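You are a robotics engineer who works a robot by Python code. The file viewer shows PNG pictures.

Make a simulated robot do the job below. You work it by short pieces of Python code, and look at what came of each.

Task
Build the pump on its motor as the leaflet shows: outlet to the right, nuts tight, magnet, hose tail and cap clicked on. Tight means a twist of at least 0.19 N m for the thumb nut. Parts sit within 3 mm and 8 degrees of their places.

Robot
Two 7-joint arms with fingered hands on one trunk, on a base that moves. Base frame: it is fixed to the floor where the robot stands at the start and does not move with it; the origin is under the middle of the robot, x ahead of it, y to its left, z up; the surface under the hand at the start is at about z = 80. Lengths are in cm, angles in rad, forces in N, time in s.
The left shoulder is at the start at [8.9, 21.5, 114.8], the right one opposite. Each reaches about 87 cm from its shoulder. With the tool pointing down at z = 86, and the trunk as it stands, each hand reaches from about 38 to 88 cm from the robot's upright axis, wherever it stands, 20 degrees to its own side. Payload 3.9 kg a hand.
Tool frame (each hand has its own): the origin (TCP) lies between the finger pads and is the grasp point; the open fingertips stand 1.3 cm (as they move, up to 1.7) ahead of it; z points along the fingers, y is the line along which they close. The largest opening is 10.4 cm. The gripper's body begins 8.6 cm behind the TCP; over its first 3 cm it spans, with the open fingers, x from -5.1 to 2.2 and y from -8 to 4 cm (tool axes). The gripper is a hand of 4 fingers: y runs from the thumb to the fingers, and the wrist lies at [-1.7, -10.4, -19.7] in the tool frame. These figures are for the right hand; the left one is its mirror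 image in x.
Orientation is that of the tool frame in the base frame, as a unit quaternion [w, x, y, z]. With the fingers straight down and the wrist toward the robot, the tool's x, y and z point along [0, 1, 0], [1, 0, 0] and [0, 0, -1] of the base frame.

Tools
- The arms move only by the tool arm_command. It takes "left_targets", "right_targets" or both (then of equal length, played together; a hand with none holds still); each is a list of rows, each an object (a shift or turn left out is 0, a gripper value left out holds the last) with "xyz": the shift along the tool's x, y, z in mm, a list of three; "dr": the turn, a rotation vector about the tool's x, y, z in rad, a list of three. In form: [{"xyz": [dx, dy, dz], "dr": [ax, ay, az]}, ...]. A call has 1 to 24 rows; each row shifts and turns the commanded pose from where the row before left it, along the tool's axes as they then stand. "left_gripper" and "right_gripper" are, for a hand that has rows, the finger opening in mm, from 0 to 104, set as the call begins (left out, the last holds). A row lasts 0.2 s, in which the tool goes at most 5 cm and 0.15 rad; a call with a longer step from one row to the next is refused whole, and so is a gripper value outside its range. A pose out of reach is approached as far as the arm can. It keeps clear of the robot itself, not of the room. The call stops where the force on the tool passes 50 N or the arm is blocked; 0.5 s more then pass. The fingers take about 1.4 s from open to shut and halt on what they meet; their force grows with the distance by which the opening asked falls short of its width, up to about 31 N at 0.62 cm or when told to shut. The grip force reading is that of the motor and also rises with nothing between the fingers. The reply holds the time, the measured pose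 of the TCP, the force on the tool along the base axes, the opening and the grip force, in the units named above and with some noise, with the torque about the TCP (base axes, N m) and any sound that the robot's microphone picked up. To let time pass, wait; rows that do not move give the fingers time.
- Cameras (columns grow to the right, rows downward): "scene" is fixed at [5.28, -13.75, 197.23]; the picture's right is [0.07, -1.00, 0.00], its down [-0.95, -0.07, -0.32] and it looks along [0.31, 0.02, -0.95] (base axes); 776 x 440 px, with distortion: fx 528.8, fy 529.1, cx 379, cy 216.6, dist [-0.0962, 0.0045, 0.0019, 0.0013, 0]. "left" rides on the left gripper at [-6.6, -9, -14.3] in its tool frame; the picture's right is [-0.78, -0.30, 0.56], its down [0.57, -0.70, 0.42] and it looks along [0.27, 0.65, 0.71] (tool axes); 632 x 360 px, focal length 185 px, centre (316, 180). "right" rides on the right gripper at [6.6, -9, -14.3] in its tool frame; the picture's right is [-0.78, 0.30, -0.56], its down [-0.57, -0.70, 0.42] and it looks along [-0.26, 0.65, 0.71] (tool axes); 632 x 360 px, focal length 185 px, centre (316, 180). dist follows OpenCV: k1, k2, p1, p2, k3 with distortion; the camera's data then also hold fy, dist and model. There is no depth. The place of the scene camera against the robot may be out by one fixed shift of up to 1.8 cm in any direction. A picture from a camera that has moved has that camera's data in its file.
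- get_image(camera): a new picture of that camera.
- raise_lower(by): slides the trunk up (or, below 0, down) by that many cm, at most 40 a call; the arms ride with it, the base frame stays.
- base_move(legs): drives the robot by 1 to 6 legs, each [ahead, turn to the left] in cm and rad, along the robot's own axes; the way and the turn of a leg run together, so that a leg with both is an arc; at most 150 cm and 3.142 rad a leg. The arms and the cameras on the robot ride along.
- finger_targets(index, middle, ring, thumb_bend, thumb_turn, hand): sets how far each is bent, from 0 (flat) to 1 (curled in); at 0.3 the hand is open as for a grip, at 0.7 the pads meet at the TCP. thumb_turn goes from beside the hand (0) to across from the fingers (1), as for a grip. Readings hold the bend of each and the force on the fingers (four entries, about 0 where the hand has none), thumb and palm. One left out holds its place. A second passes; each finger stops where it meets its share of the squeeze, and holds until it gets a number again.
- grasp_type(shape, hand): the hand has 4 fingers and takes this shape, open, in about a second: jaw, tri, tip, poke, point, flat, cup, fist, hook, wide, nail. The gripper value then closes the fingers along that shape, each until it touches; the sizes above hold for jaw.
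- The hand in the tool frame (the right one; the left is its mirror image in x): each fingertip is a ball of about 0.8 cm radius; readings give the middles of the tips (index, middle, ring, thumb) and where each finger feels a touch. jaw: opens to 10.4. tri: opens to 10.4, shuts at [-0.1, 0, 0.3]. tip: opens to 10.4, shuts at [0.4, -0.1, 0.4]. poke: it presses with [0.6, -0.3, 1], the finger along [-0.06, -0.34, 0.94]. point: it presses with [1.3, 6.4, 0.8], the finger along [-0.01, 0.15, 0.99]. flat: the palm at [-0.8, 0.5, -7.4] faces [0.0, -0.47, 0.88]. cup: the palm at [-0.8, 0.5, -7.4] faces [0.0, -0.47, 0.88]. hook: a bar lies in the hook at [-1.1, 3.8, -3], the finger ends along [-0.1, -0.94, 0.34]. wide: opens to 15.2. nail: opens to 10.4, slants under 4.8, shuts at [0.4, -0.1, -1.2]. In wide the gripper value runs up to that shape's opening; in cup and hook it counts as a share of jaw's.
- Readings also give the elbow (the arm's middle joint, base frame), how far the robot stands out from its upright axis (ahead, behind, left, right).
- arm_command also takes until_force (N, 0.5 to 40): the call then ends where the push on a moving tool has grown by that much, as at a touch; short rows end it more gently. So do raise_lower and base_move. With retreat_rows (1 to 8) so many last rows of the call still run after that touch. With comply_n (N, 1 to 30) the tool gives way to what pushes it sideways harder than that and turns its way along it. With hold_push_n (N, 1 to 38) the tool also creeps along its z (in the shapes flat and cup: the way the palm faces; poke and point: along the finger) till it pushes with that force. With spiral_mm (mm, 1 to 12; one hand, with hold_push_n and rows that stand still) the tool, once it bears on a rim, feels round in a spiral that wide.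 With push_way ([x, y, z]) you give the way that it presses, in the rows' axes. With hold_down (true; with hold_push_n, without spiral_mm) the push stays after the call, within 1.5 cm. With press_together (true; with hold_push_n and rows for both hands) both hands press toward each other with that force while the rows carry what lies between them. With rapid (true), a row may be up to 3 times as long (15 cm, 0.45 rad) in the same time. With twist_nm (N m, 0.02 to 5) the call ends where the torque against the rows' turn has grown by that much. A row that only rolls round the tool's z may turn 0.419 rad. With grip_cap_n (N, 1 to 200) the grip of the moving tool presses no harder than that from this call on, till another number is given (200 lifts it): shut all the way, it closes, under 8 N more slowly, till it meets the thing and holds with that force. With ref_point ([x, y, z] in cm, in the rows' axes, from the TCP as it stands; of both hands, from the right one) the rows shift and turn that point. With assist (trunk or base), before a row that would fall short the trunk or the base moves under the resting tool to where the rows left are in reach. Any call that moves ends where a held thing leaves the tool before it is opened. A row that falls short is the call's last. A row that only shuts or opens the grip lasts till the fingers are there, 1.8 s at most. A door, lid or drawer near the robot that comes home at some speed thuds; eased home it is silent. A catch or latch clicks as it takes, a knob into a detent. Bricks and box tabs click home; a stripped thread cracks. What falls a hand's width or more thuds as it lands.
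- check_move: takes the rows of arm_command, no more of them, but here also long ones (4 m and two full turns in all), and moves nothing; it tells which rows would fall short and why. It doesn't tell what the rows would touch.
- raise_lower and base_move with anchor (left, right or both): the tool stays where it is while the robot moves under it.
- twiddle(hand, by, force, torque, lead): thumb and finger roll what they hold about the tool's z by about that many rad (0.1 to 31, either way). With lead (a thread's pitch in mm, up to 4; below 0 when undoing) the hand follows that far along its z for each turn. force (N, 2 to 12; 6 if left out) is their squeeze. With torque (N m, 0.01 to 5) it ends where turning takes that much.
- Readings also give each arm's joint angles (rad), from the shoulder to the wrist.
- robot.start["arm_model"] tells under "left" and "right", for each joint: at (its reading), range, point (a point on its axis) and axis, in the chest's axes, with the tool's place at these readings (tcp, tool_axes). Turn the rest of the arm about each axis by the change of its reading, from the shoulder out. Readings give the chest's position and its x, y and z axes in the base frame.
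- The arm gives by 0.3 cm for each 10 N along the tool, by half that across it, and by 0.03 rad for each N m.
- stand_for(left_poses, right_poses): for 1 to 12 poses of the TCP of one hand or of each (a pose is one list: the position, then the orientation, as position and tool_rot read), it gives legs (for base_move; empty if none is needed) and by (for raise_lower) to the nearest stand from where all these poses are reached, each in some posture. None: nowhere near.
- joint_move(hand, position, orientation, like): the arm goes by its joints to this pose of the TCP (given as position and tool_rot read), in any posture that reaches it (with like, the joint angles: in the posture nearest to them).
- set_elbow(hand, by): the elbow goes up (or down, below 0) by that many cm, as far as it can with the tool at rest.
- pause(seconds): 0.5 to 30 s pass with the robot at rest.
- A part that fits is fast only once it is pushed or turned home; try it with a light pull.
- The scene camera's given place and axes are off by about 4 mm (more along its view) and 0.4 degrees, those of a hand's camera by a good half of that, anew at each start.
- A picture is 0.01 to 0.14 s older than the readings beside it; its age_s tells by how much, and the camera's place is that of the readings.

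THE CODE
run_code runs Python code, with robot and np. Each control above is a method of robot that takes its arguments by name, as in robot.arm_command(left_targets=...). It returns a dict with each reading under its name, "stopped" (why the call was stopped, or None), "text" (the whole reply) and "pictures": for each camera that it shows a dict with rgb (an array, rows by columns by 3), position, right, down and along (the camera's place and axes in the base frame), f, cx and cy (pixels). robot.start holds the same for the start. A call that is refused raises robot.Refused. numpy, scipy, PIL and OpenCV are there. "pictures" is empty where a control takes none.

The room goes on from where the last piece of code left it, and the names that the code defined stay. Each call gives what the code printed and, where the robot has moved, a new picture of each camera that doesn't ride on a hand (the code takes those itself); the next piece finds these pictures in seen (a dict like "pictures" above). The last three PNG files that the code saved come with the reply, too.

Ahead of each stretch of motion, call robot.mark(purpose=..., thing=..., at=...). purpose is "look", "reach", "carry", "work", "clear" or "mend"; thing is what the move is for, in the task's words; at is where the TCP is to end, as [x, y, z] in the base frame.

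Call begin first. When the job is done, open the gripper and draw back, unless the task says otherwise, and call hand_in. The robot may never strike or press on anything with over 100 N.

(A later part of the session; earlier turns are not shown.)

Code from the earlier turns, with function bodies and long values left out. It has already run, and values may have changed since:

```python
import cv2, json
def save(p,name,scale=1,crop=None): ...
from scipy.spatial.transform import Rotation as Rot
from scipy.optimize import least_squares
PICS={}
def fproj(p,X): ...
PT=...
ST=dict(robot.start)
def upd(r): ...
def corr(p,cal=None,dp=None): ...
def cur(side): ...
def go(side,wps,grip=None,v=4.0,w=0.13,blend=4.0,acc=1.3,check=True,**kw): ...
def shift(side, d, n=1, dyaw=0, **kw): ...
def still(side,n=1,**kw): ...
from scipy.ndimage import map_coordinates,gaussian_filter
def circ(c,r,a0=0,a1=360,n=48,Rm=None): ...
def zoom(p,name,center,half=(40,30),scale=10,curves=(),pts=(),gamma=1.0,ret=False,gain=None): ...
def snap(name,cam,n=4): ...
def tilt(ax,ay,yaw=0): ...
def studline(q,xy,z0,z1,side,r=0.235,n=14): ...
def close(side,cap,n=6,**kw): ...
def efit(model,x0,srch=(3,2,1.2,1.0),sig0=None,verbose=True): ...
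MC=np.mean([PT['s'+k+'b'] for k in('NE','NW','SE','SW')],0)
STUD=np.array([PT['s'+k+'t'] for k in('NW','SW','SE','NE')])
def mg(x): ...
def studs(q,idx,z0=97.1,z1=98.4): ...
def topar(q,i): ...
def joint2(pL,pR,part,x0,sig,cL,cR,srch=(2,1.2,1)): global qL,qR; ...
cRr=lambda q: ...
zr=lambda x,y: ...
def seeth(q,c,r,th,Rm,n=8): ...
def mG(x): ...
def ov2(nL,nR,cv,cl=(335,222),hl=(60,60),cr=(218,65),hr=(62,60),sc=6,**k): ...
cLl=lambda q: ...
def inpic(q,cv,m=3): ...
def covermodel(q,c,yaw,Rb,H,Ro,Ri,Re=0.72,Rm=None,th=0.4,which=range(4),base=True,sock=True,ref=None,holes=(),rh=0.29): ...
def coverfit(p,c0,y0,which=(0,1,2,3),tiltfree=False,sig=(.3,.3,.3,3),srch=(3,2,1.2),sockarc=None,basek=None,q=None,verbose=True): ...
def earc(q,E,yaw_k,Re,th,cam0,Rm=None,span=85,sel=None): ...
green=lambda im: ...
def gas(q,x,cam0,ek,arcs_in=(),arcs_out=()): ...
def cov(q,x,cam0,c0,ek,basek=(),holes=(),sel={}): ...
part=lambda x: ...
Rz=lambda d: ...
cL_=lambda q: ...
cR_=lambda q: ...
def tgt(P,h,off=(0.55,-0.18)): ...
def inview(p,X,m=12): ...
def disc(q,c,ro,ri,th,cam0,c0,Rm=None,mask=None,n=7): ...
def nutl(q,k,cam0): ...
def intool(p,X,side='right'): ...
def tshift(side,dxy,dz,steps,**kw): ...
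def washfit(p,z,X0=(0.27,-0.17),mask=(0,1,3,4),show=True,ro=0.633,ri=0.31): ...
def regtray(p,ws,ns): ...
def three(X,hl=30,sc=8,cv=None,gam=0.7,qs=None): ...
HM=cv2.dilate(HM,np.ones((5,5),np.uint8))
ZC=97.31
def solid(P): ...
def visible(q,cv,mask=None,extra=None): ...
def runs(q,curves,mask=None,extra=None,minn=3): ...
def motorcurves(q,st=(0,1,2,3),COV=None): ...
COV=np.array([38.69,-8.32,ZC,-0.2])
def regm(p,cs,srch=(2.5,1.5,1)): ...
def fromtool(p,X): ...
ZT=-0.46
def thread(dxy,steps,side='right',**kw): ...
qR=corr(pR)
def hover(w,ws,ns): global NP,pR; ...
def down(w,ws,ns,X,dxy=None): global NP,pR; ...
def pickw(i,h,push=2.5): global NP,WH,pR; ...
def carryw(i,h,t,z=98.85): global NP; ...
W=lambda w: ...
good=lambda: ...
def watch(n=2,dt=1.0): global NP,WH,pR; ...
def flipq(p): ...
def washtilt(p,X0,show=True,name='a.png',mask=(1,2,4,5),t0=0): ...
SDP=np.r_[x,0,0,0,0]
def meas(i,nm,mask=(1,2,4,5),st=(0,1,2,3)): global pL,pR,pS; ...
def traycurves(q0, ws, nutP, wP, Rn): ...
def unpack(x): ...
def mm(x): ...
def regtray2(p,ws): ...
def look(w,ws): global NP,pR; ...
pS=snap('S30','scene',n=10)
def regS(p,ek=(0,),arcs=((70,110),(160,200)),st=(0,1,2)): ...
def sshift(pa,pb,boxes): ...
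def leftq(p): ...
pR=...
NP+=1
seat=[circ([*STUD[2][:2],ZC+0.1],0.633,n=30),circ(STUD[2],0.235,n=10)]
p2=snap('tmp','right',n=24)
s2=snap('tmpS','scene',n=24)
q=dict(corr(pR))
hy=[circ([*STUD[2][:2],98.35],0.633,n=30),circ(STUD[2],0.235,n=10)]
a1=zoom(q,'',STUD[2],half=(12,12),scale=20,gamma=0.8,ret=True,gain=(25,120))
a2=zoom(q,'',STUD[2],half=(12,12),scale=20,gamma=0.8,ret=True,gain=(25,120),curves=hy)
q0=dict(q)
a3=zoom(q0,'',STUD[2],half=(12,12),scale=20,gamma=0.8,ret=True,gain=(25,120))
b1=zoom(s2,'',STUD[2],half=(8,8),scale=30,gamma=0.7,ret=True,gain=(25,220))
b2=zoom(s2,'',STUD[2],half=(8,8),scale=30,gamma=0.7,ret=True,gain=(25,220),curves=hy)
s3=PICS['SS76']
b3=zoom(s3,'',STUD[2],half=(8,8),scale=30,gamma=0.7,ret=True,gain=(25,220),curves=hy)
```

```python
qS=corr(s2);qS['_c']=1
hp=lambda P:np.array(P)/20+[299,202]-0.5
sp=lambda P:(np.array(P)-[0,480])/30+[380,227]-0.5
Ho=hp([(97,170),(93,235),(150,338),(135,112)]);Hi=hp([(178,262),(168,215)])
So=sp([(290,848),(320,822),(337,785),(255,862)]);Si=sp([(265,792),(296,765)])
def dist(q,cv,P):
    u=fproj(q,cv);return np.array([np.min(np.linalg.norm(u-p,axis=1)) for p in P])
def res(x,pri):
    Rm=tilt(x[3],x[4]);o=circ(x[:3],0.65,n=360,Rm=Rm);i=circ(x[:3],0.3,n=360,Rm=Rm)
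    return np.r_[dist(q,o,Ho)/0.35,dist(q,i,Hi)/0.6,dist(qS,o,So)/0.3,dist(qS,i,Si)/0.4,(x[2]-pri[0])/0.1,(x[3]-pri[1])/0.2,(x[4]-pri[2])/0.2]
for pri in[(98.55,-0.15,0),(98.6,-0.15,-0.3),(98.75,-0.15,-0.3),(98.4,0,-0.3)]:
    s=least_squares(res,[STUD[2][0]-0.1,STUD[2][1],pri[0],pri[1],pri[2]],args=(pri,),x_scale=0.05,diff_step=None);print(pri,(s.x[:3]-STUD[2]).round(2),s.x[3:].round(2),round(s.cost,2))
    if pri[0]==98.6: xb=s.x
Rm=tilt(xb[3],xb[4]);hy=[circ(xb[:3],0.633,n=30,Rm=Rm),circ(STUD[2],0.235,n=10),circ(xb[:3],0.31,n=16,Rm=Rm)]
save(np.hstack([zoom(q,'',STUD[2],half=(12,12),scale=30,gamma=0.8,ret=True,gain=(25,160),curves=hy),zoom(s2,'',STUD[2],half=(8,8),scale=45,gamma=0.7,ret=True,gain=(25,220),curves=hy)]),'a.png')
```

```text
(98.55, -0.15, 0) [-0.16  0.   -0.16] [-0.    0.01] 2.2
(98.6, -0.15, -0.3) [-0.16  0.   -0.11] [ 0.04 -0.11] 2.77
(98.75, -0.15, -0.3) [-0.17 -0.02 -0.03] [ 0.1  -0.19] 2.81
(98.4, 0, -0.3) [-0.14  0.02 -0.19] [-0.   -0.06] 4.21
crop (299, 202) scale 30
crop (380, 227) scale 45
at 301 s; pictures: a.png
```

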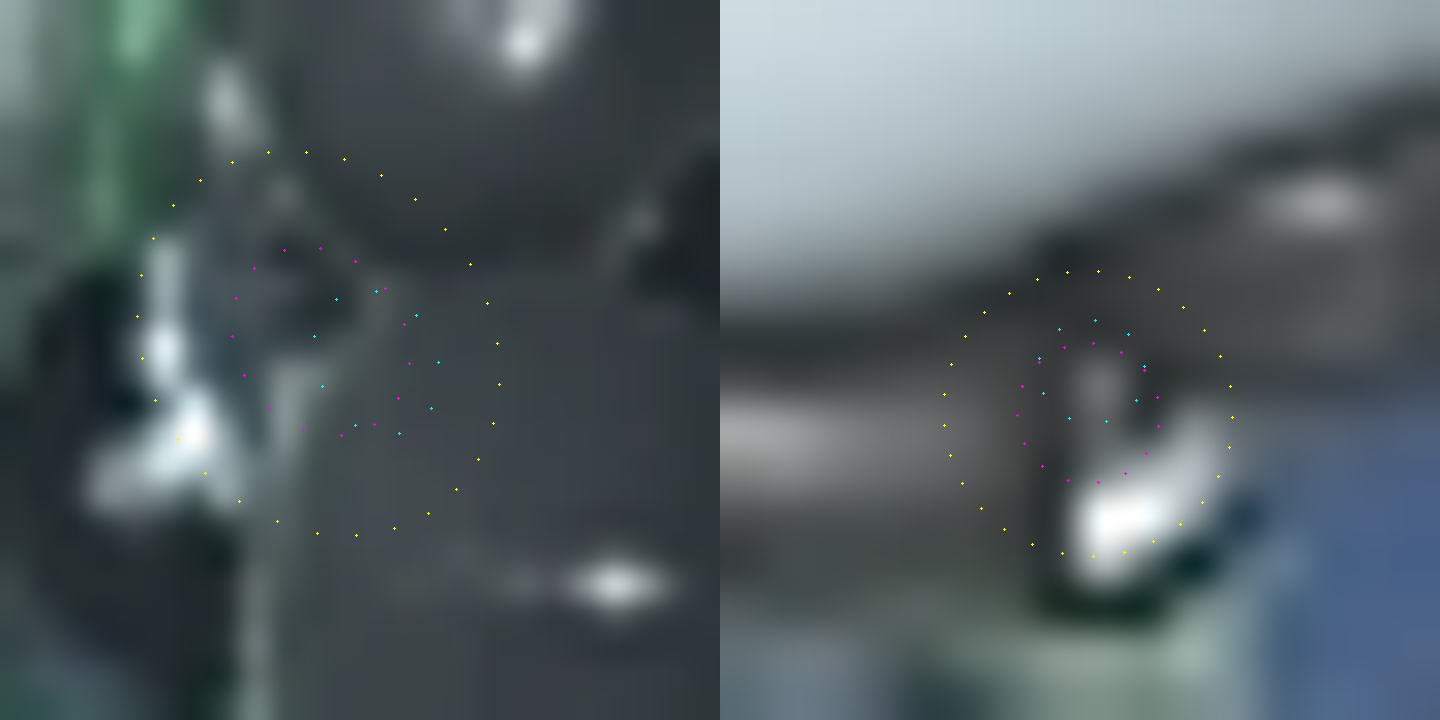

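```python
r=shift('right',[0.09,0,-0.02],n=1)
p2=snap('tmp','right',n=8);s2=snap('tmpS','scene',n=8);s2['dp']=SDP
a1=np.hstack([zoom(p2,'',(311,214),half=(12,12),scale=15,gamma=0.8,ret=True,gain=(25,160)),zoom(s2,'',STUD[2],half=(9,9),scale=20,gamma=0.7,ret=True,gain=(25,220))])
robot.mark(purpose='clear',thing='steel washer',at=[35.5,-11.6,103])
r=still('right',1,grip=16)
pR=snap('R%d'%NP,'right',n=8);NP+=1;s2=snap('tmpS','scene',n=8);s2['dp']=SDP
save(np.hstack([a1,zoom(pR,'',(305,217),half=(18,18),scale=10,gamma=0.8,ret=True,gain=(25,160)),zoom(s2,'',STUD[2],half=(9,9),scale=20,gamma=0.7,ret=True,gain=(25,220))]),'a.png')
```

```text
[right] t=302.1 p=[ 35.51 -11.55  98.03] h=97.6 zax=[ 0.001 -0.002] F=[-1.6, 0.7, 1.6] M=[0.0, -0.12, 0.04] w=0.04 gf=3.0 ff=[2.1, 0.0, 0.1, 0.1, 1.0, 0.1]
   touch [[0.47, 0.01, -0.6], None, None, [0.32, -0.48, -0.54]]
   >> right joints allow a turn about the tool's z of: [2.967, -2.793]
crop (299, 202) scale 15
crop (379, 226) scale 20
[right] t=303.4 p=[ 35.48 -11.58  98.  ] h=97.6 zax=[ 0.001 -0.001] F=[-1.71, 0.06, 1.76] M=[-0.04, -0.04, -0.01] w=1.49 gf=0.0 ff=[0.1, 0.1, 0.0, 0.1, 0.0, 0.0]
   >> right joints allow a turn about the tool's z of: [2.967, -2.793]
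crop (287, 199) scale 10
crop (379, 226) scale 20
at 303 s; pictures: scene, a.png
```

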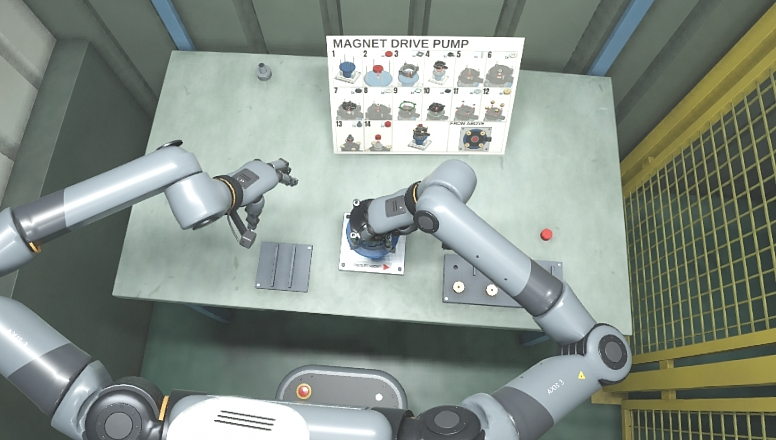

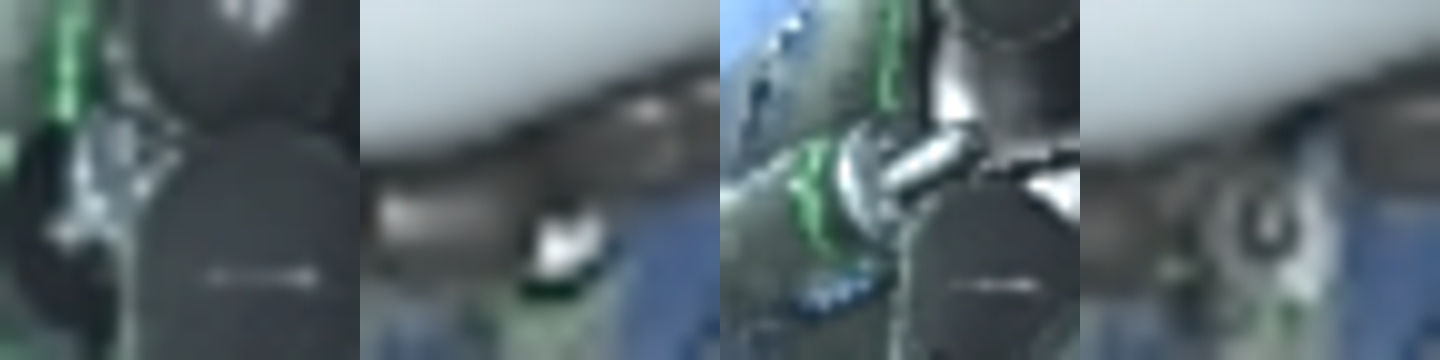

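```python
r=shift('right',[0,0,4.5],n=2)
h=75;t=tgt(PT['nut1'],h,(0.42,-0.05))
robot.mark(purpose='reach',thing='thumb nut',at=[*t,83.15])
upd(robot.grasp_type(shape='tip',hand='right'))
r=go('right',[(*t,97,80),(*t,85.3,h)],grip=36,blend=5)
pR=snap('R%d'%NP,'right',n=6);NP+=1;pL=snap('L61','left',n=8);pS=snap('S31','scene',n=8);pS['dp']=SDP
cv=regtray2(pR,[]);print(intool(pR,PT['nut1']),ST['right_fingertips'])
zoom(pR,'a.png',(300,222),half=(60,45),scale=10,gamma=0.7,curves=[c_[1] for c_ in cv])
qL=leftq(pL);seats=[circ([*S[:2],ZC+0.12],0.633,n=24) for S in STUD]
save(np.hstack([zoom(qL,'',[*MC[:2],98],half=(56,50),scale=7,gamma=0.7,ret=True,curves=seats),zoom(pS,'',[*MC[:2],98],half=(35,35),scale=10,gamma=0.7,ret=True,curves=seats)]),'b.png')
```

```text
[right] t=304.1 p=[ 35.59 -11.45 102.61] h=97.5 zax=[-0.    -0.004] F=[0.0, -0.6, 0.4] M=[0.01, 0.03, -0.03] w=1.51 gf=0.0 ff=[0.1, 0.1, 0.1, 0.0, 0.1, 0.0]
   >> right joints allow a turn about the tool's z of: [1.92, -2.793]
[right] t=307.6 p=[ 29.63 -27.82  85.12] h=75.4 zax=[-0.003  0.004] F=[0.5, -0.2, -0.1] M=[-0.02, -0.02, 0.01] w=3.58 gf=0.0 ff=[0.0, 0.1, 0.1, 0.0, 0.1, 0.0]
   >> right joints allow a turn about the tool's z of: [2.967, -2.967]
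[ 0.329 -0.099  1.979] [[0.85, 2.49, 0.38], [-1.13, -0.41, -4.58], [-3.02, -0.58, -5.35], [0.01, -2.71, 0.29]]
a.png crop (240, 177) scale 10
left shift [-0.02  0.02]
crop (367, 50) scale 7
crop (337, 183) scale 10
at 308 s; pictures: scene, a.png, b.png
```

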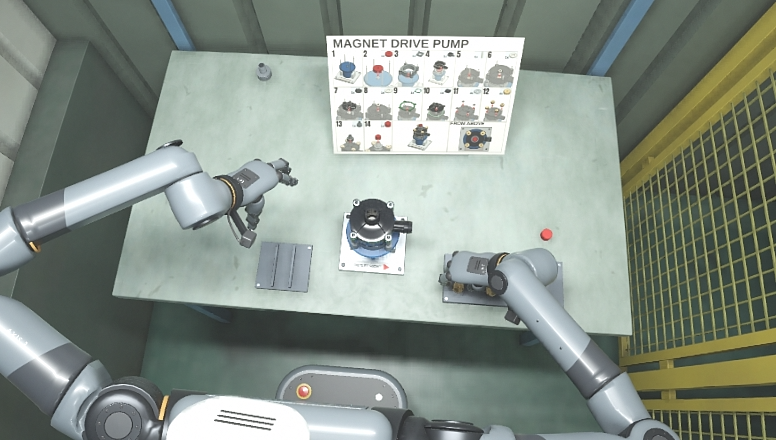

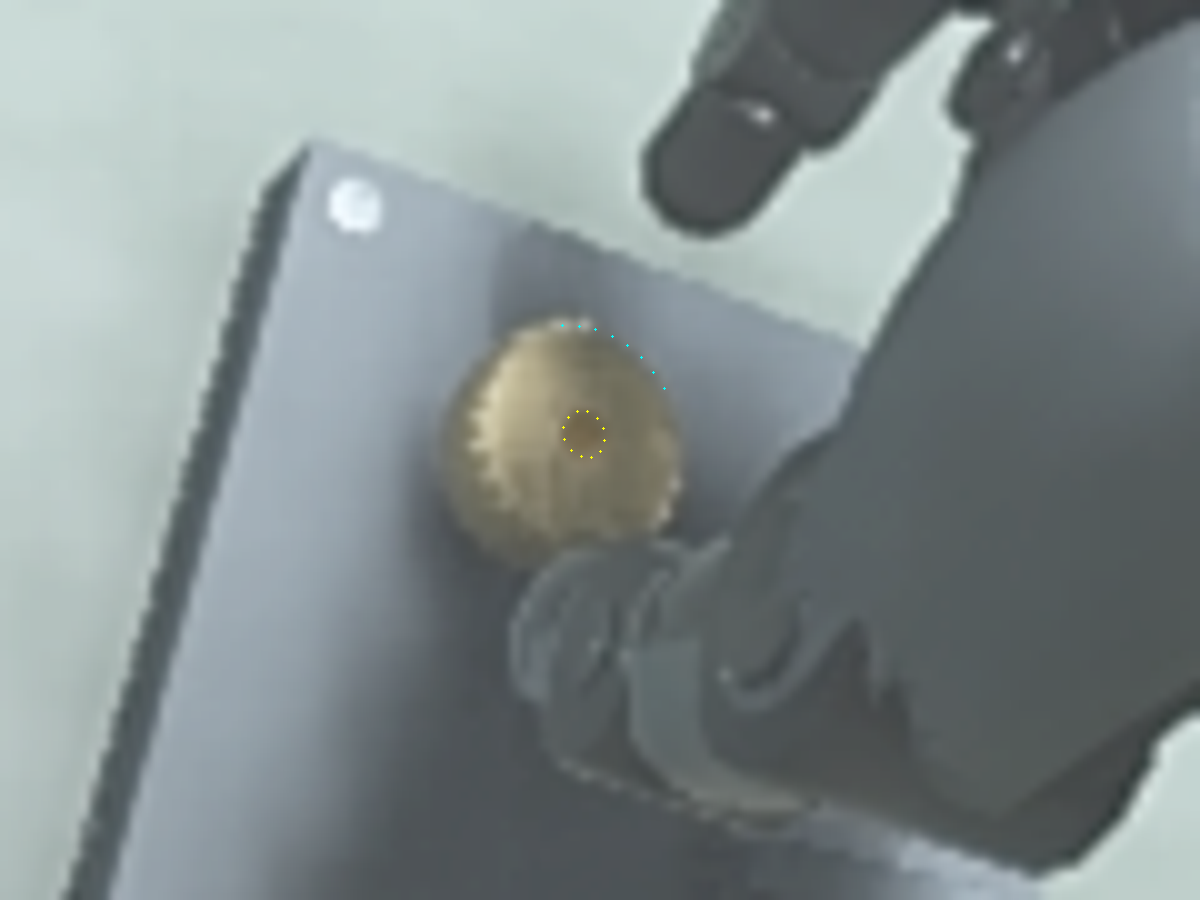

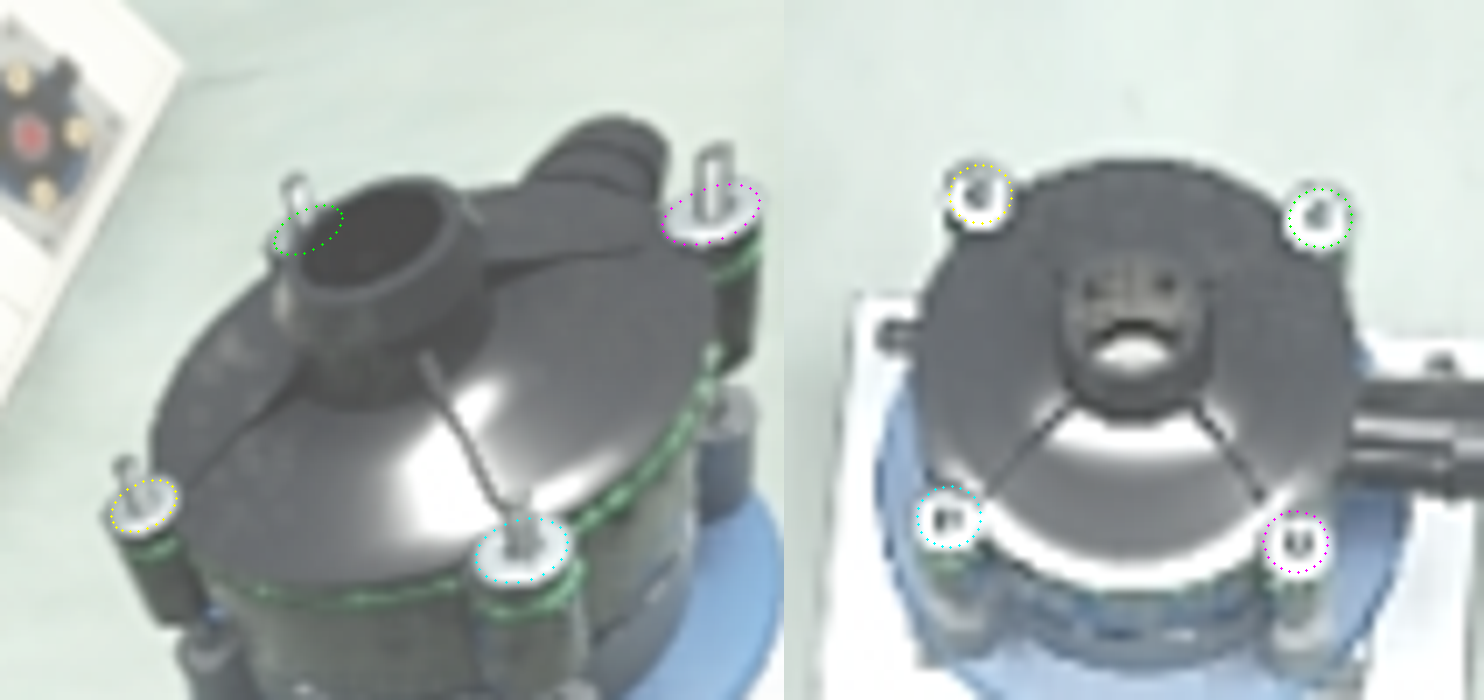

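```python
def mm(x):
    out=[]
    for k,ns in(('R87',['nut2','nut3']),('R64',['nut2','nut4']),('R78',['nut1']),('R73',['nut3'])):
        q=corr(PICS[k])
        for n_ in ns:
            if n_=='nut3' and k!='R87': continue
            v=PT[n_]-q['position'];a_=np.degrees(np.arctan2(v[1],v[0]))
            out+=[(q,circ(PT[n_]-[0,0,x[0]],x[1],a_+120,a_+240,16),{})]+[(q,studline(q,PT[n_],82.5,83.0,s_,r=x[1],n=4),{}) for s_ in(1,-1)]
    return out
x=efit(mm,[0.85,1.22],sig0=[.3,.1],srch=(2.5,1.5,1));NT,NR=x
X=intool(pR,PT['nut1'])
d=X[2]-0.03
r=tshift('right',(X[0]-0.33,X[1]+0.08),0,[d*0.3,d*0.65,d*0.9,d],until_force=3)
r=close('right',10)
pR=snap('R%d'%NP,'right',n=6);NP+=1;zoom(pR,'a.png',(305,222),half=(45,40),scale=11,gamma=0.7)
```

```text
fit [0.99  1.206] sd [0.02  0.005] med px 0.18 n [15, 4, 4, 16, 4, 4, 15, 4, 4, 15, 4, 4, 15, 4, 4]
[right] t=308.8 p=[ 29.74 -27.94  83.22] h=75.3 zax=[-0.003  0.004] F=[0.3, 0.4, 0.3] M=[0.0, -0.02, 0.01] w=3.58 gf=0.0 ff=[0.0, 0.1, 0.1, 0.0, 0.0, 0.0]
   >> right joints allow a turn about the tool's z of: [3.142, -2.967]
[right] t=310.3 p=[ 29.7  -27.98  83.2 ] h=75.3 zax=[-0.002  0.002] F=[0.09, 0.01, 0.15] M=[-0.03, -0.01, 0.02] w=2.12 gf=10.2 ff=[7.8, 0.0, 0.0, 0.0, 7.9, 0.0]
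   touch [[0.65, 1.22, 0.39], None, None, [0.05, -1.13, 0.28]]
   >> right joints allow a turn about the tool's z of: [3.142, -2.967]
   tips [[0.82, 1.62, 0.4], [-1.06, -0.39, -5.08], [-2.95, -0.64, -5.95], [-0.1, -1.74, 0.19]]
a.png crop (260, 182) scale 11
at 310 s; pictures: scene, a.png
```

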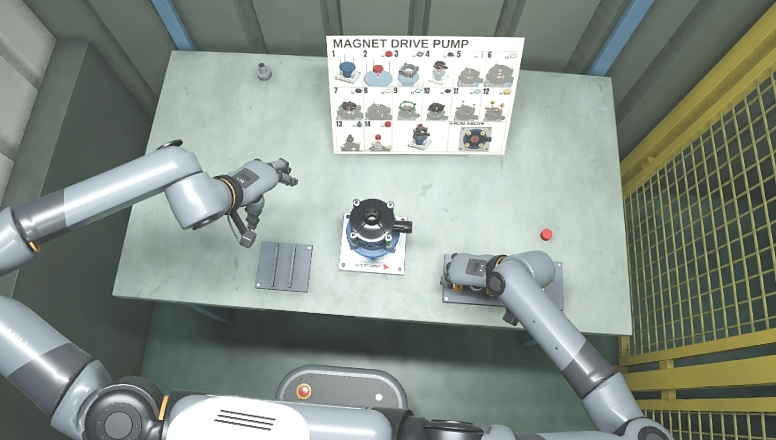

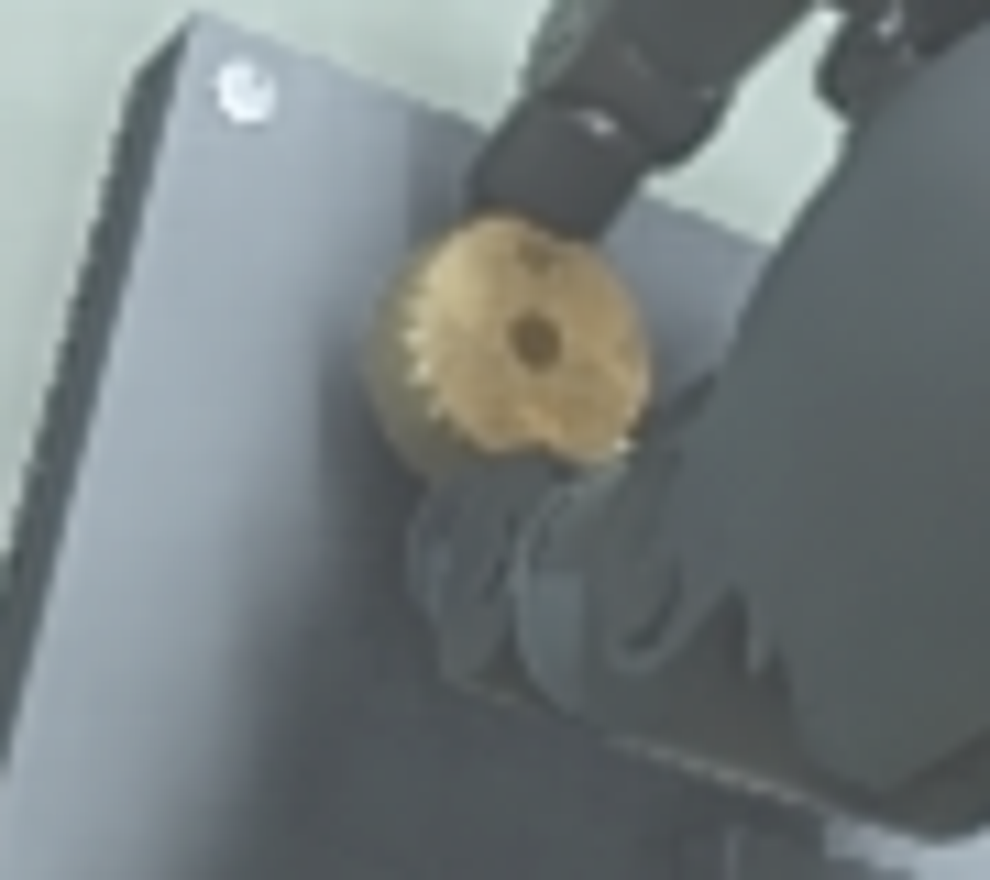

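```python
HT=np.zeros((360,632),np.uint8)
poly=np.array([(470,190),(540,90),(600,0),(990,0),(990,880),(800,860),(590,735),(440,690),(405,540),(430,470),(540,440),(590,455),(640,440),(720,370),(745,300),(840,125),(820,75),(830,10),(760,50),(715,135),(650,185),(600,245),(540,215)])/11+[260,182]
cv2.fillPoly(HT,[poly.round().astype(np.int32)],1)
HT=cv2.dilate(HT,np.ones((3,3),np.uint8))|np.where(np.arange(632)[None]>335,HM,0).astype(np.uint8)|np.where(np.arange(360)[:,None]<185,cv2.dilate(HM,np.ones((9,9),np.uint8)),0).astype(np.uint8)
def nutcurves(q,c,Rm,cam0,c0,mask=None,parts=('hole','far','near','side')):
    v=np.array(c0)-cam0;a_=np.degrees(np.arctan2(v[1],v[0]));n=Rm[:,2];out=[]
    if 'hole' in parts: out+=[('h',0.25,0,np.arange(0,360,24.))]
    if 'far' in parts: out+=[('f',NR,0,a_+np.arange(-85,86,8.))]
    if 'near' in parts: out+=[('n',NR,-NT,a_+np.arange(100,261,8.))]
    res=[]
    for kind,r_,dz,t in out:
        d=np.c_[np.cos(np.radians(t)),np.sin(np.radians(t)),0*t]*r_+[0,0,dz]
        ok=np.ones(len(t),bool)
        if mask is not None:
            u=fproj(mask[1],np.array(c0)+d).round().astype(int);ok=mask[0][u[:,1],u[:,0]]==0
        idx=np.where(ok)[0]
        for g in np.split(idx,np.where(np.diff(idx)>1)[0]+1):
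            if len(g)>=3: res.append((q,np.array(c)+d[g]@Rm.T,{}))
    return res
def nutfit(p,X0,zsig=0.03,tsig=0.08,name='a.png'):
    q=flipq(p);c0=np.array([X0[0],-X0[1],-X0[2]])
    m=lambda x:nutcurves(q,x[:3],tilt(x[3],x[4]),q['position'],c0,mask=(HT,q))
    x=efit(m,[*c0,0,0],sig0=[.2,.2,zsig,tsig,tsig],srch=(2.5,1.5,1),verbose=False)
    if name: zoom(q,name,(306,216),half=(25,22),scale=16,gamma=0.7,curves=[c_[1] for c_ in m(x)])
    n=tilt(x[3],x[4])[:,2];return np.array([x[0],-x[1],-x[2]]),np.array([n[0],-n[1],-n[2]])
regtray2(pR,[]);print('map',intool(pR,PT['nut1']),'fit',nutfit(pR,[0.33,0,0.05],zsig=0.2,name=None))
h=72;t=tgt(STUD[3],h,(0.4,0.0))
robot.mark(purpose='carry',thing='thumb nut',at=[*t,100.2])
r=shift('right',[0,0,1.0],n=1)
pR=snap('R%d'%NP,'right',n=6);NP+=1;NH,NN=nutfit(pR,[0.33,0,0.05],zsig=0.2);print(NH,NN)
```

```text
map [ 0.393 -0.04   0.091] fit (array([ 0.372,  0.089, -0.015]), array([ 0.011,  0.001, -1.   ]))
[right] t=311.0 p=[ 29.69 -27.89  84.16] h=75.3 zax=[-0.001  0.003] F=[0.2, 0.0, -0.5] M=[-0.01, 0.01, 0.01] w=2.13 gf=9.9 ff=[8.3, 0.0, 0.1, 0.0, 8.1, 0.0]
   touch [[0.59, 1.2, 0.48], None, None, [0.11, -1.13, 0.34]]
   >> right joints allow a turn about the tool's z of: [2.967, -2.967]
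a.png crop (281, 194) scale 16
[0.38  0.165 0.112] [ 0.015  0.027 -1.   ]
at 311 s; pictures: scene, a.png
```

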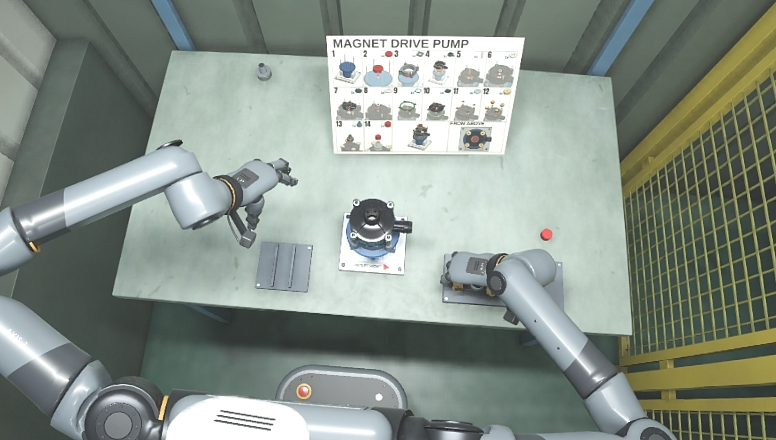

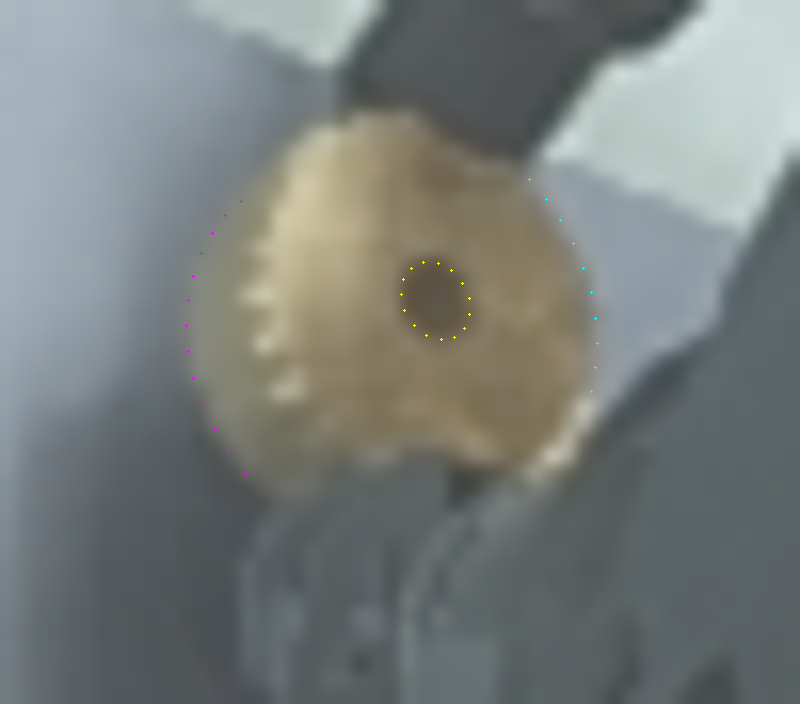

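```python
p0=cur('right')[0]
r=go('right',[(p0[0]+0.5,p0[1],93,74),(41.5,-21,104,72),(*t,104,h),(*t,100.85,h)],v=3.4,blend=5)
WN=np.zeros((360,632),np.uint8);cv2.ellipse(WN,(305,213),(16,16),0,0,360,1,-1)
def motorcurves2(q,st,ws):
    out=motorcurves(q,st=st,COV=COV)
    return out
def measn(i,st=(0,1,2,3),zsig=0.05):
    global pR,pL,pS,NP,qL,qR,qS,NH,NN
    pR=snap('R%d'%NP,'right',n=6);pL=snap('LL%d'%NP,'left',n=6);pS=snap('SS%d'%NP,'scene',n=8);NP+=1;pS['dp']=SDP
    q0=corr(pR);cs=runs(q0,motorcurves(q0,st=st,COV=COV),HT|WN|HM);cvR=regm(pR,cs)
    NH,NN=nutfit(pR,[0.37,0.1,NZ],zsig=zsig,name=None);X=fromtool(pR,NH);n=fromtool(pR,NH+NN)-X
    print('dp',pR['dp'][:3].round(2),'tool',NH,'axis',n,'bottom off',X-n*1.53-STUD[i])
    qR=cvR[0][0];qL=leftq(pL);qS=corr(pS);qS['_c']=1
    return X,n
def shown(i,X,n):
    Rm=Rot.align_vectors([n],[[0,0,1]])[0].as_matrix()
    ring=[circ(X,NR,n=36,Rm=Rm),circ(X,0.25,n=12,Rm=Rm),circ(X-n*NT,NR,n=36,Rm=Rm),circ(STUD[i],0.235,n=10)]
    save(np.hstack([zoom(qR,'',X-[0,0,1],half=(24,24),scale=10,gamma=0.6,ret=True,curves=ring),zoom(qL,'',X-[0,0,1],half=(20,20),scale=12,gamma=0.6,ret=True,curves=ring),zoom(qS,'',X,half=(12,12),scale=20,gamma=0.9,ret=True,curves=ring)]),'a.png')
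NZ=0.07
X,n=measn(3);shown(3,X,n)
```

```text
[right] t=312.7 p=[ 33.36 -25.9   96.36] h=73.2 zax=[ 0.006 -0.002] F=[-0.8, -0.9, 0.9] M=[0.02, -0.04, 0.01] w=0.65 gf=0.1 ff=[0.0, 0.1, 0.1, 0.0, 0.0, 0.0]
   >> right joints allow a turn about the tool's z of: [1.396, -2.967] | heard: thud | stopped in row 7 (right hand): the held thing left the tool; the commanded pose is now the measured one
dp [-0.01 -0.08 -0.19] tool [0.365 0.194 0.066] axis [-0.027  0.012  1.   ] bottom off [ -8.994 -13.825  -3.785]
left shift [ 0.01 -0.08]
crop (279, 191) scale 10
crop (518, -17) scale 12
crop (444, 241) scale 20
at 314 s; pictures: scene, a.png
```

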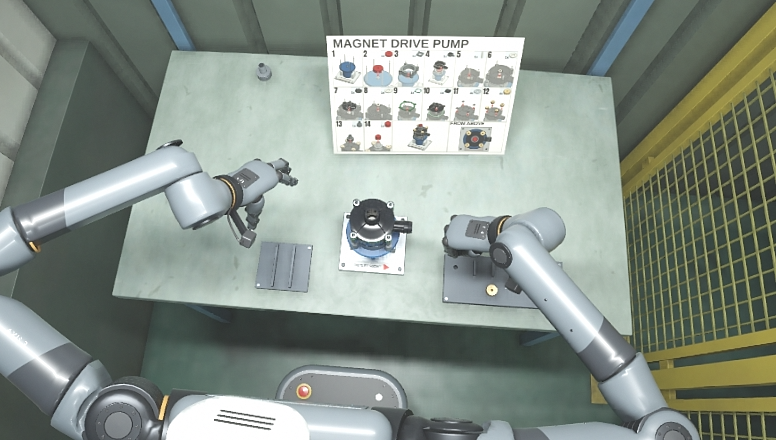

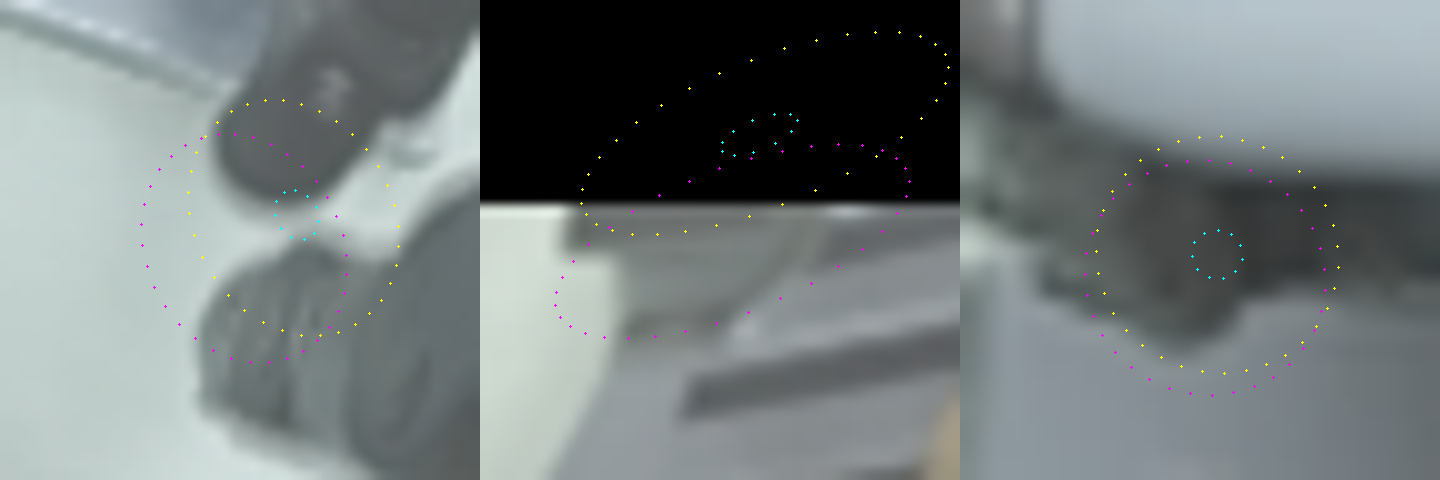

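```python
pR=snap('R%d'%NP,'right',n=4);pL=snap('LL%d'%NP,'left',n=4);pS=snap('SS%d'%NP,'scene',n=4);NP+=1
save(pR,'a.png',2.3);save(pL,'b.png',2.3);save(pS,'c.png',1.9)
```

```text
at 316 s; pictures: a.png, b.png, c.png
```

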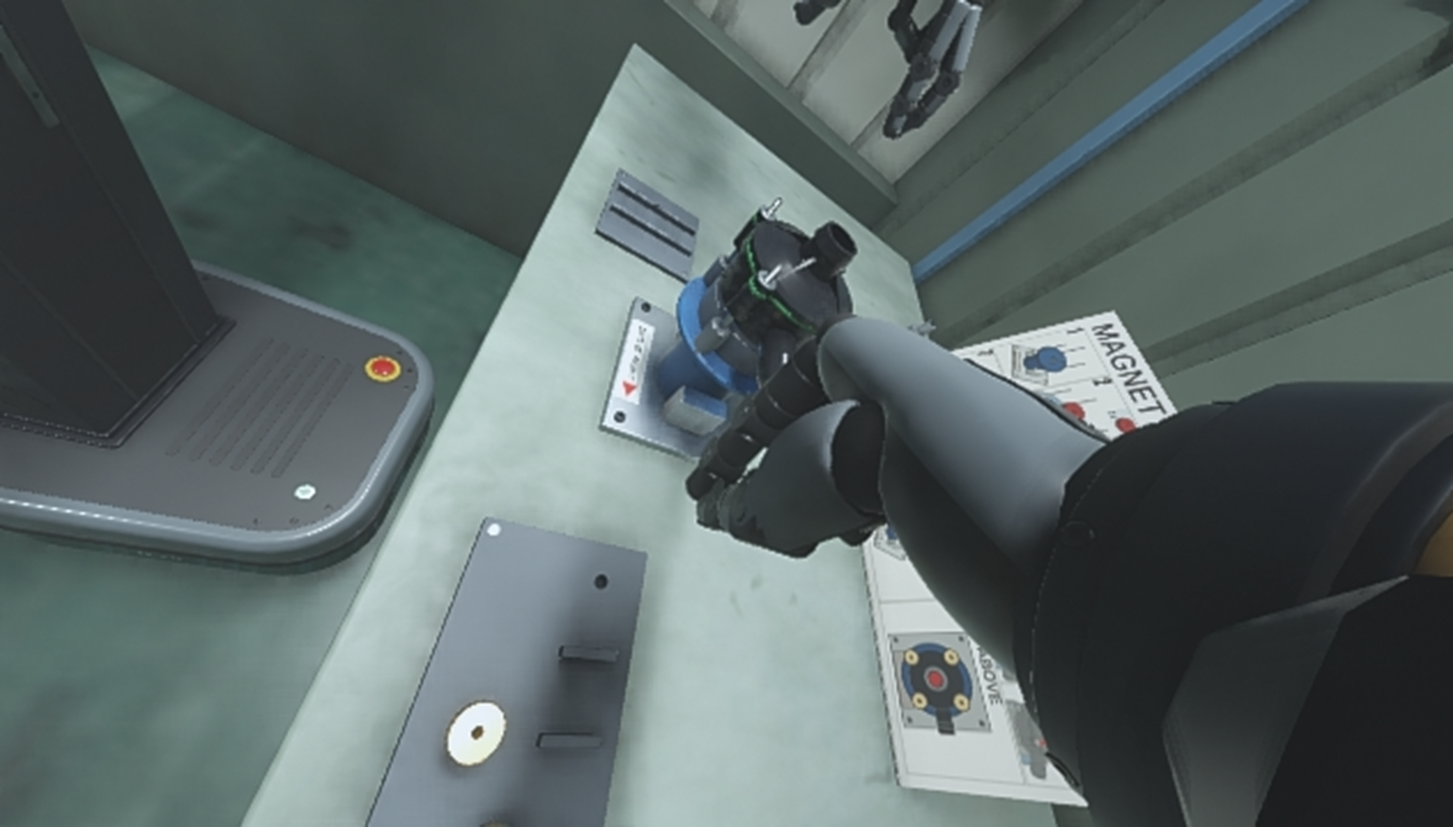

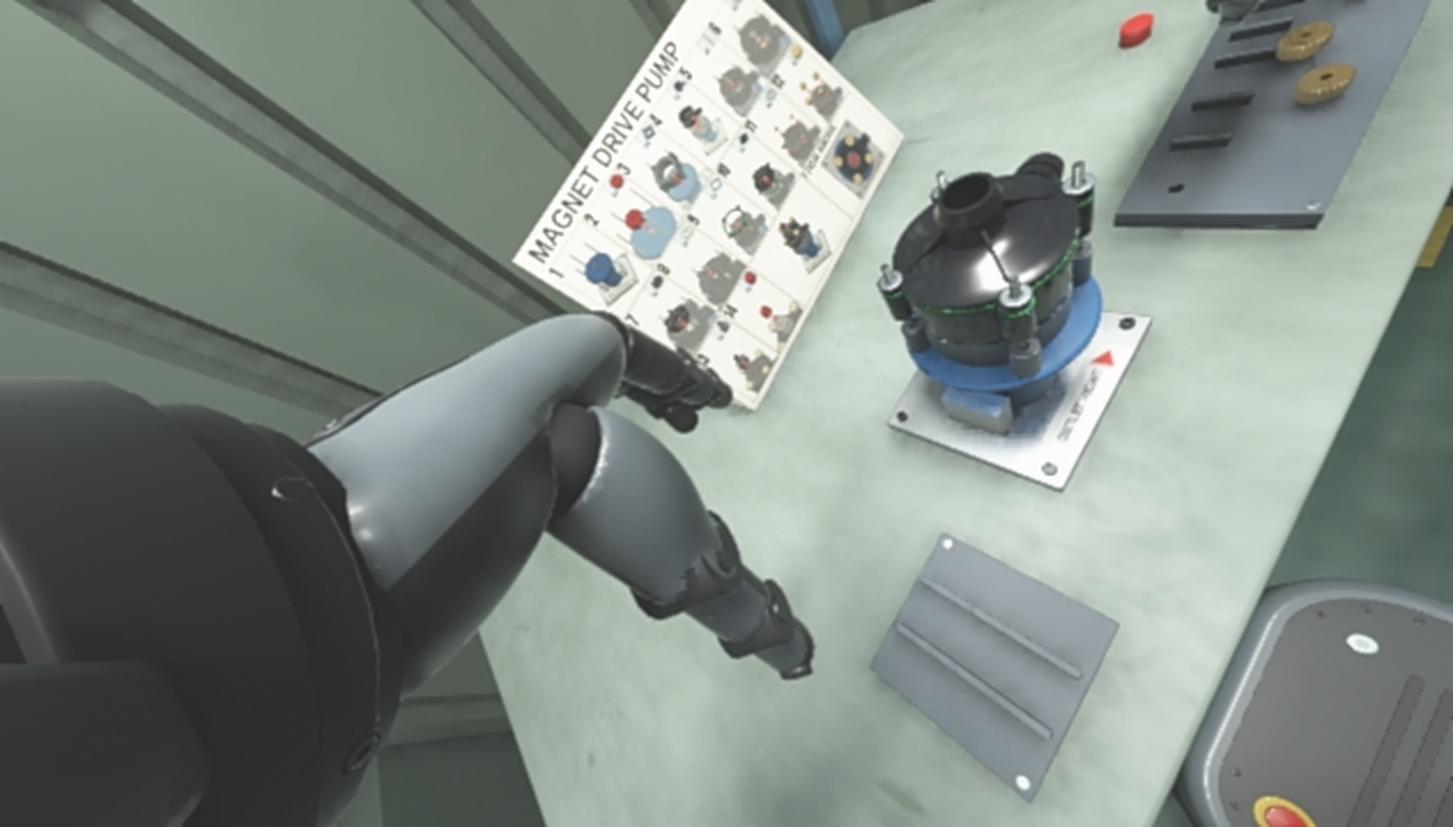

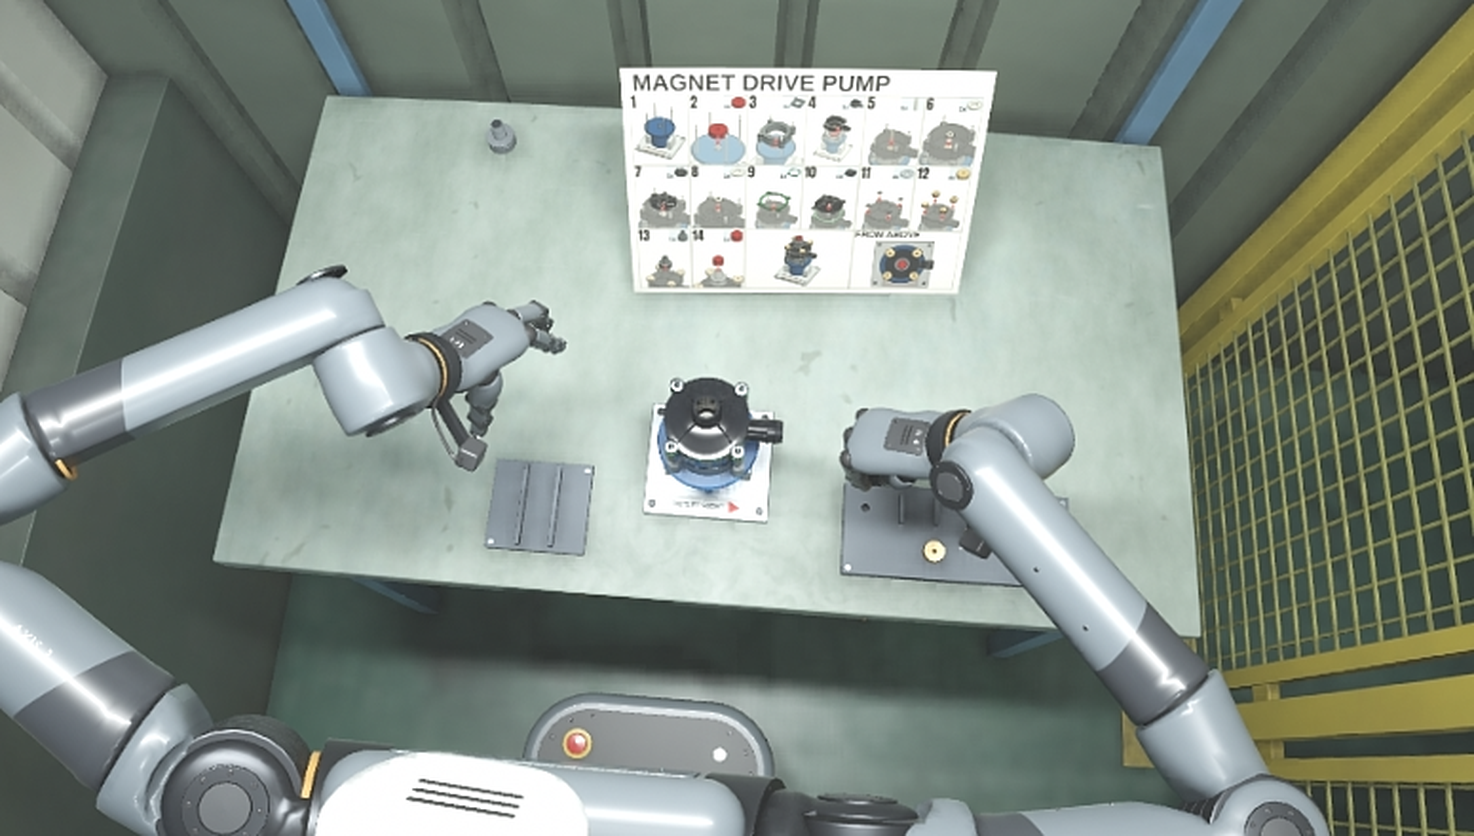

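```python
n1=NP-2;n2=NP-1;print(n1,n2)
def dif(a,b,g=4):
    A=gaussian_filter(a['rgb'].astype(float),(0.7,0.7,0));B=gaussian_filter(b['rgb'].astype(float),(0.7,0.7,0));B*=np.median(A)/np.median(B)
    return np.clip(128+g*(A-B),0,255)
save(dif(PICS['R%d'%n1],PICS['R%d'%n2]),'a.png',2.3)
save(dif(PICS['LL%d'%n1],PICS['LL%d'%n2]),'b.png',2.3)
save(dif(PICS['SS%d'%n2],PICS['S31']),'c.png',1.9)
```

```text
114 115
at 316 s; pictures: a.png, b.png, c.png
```

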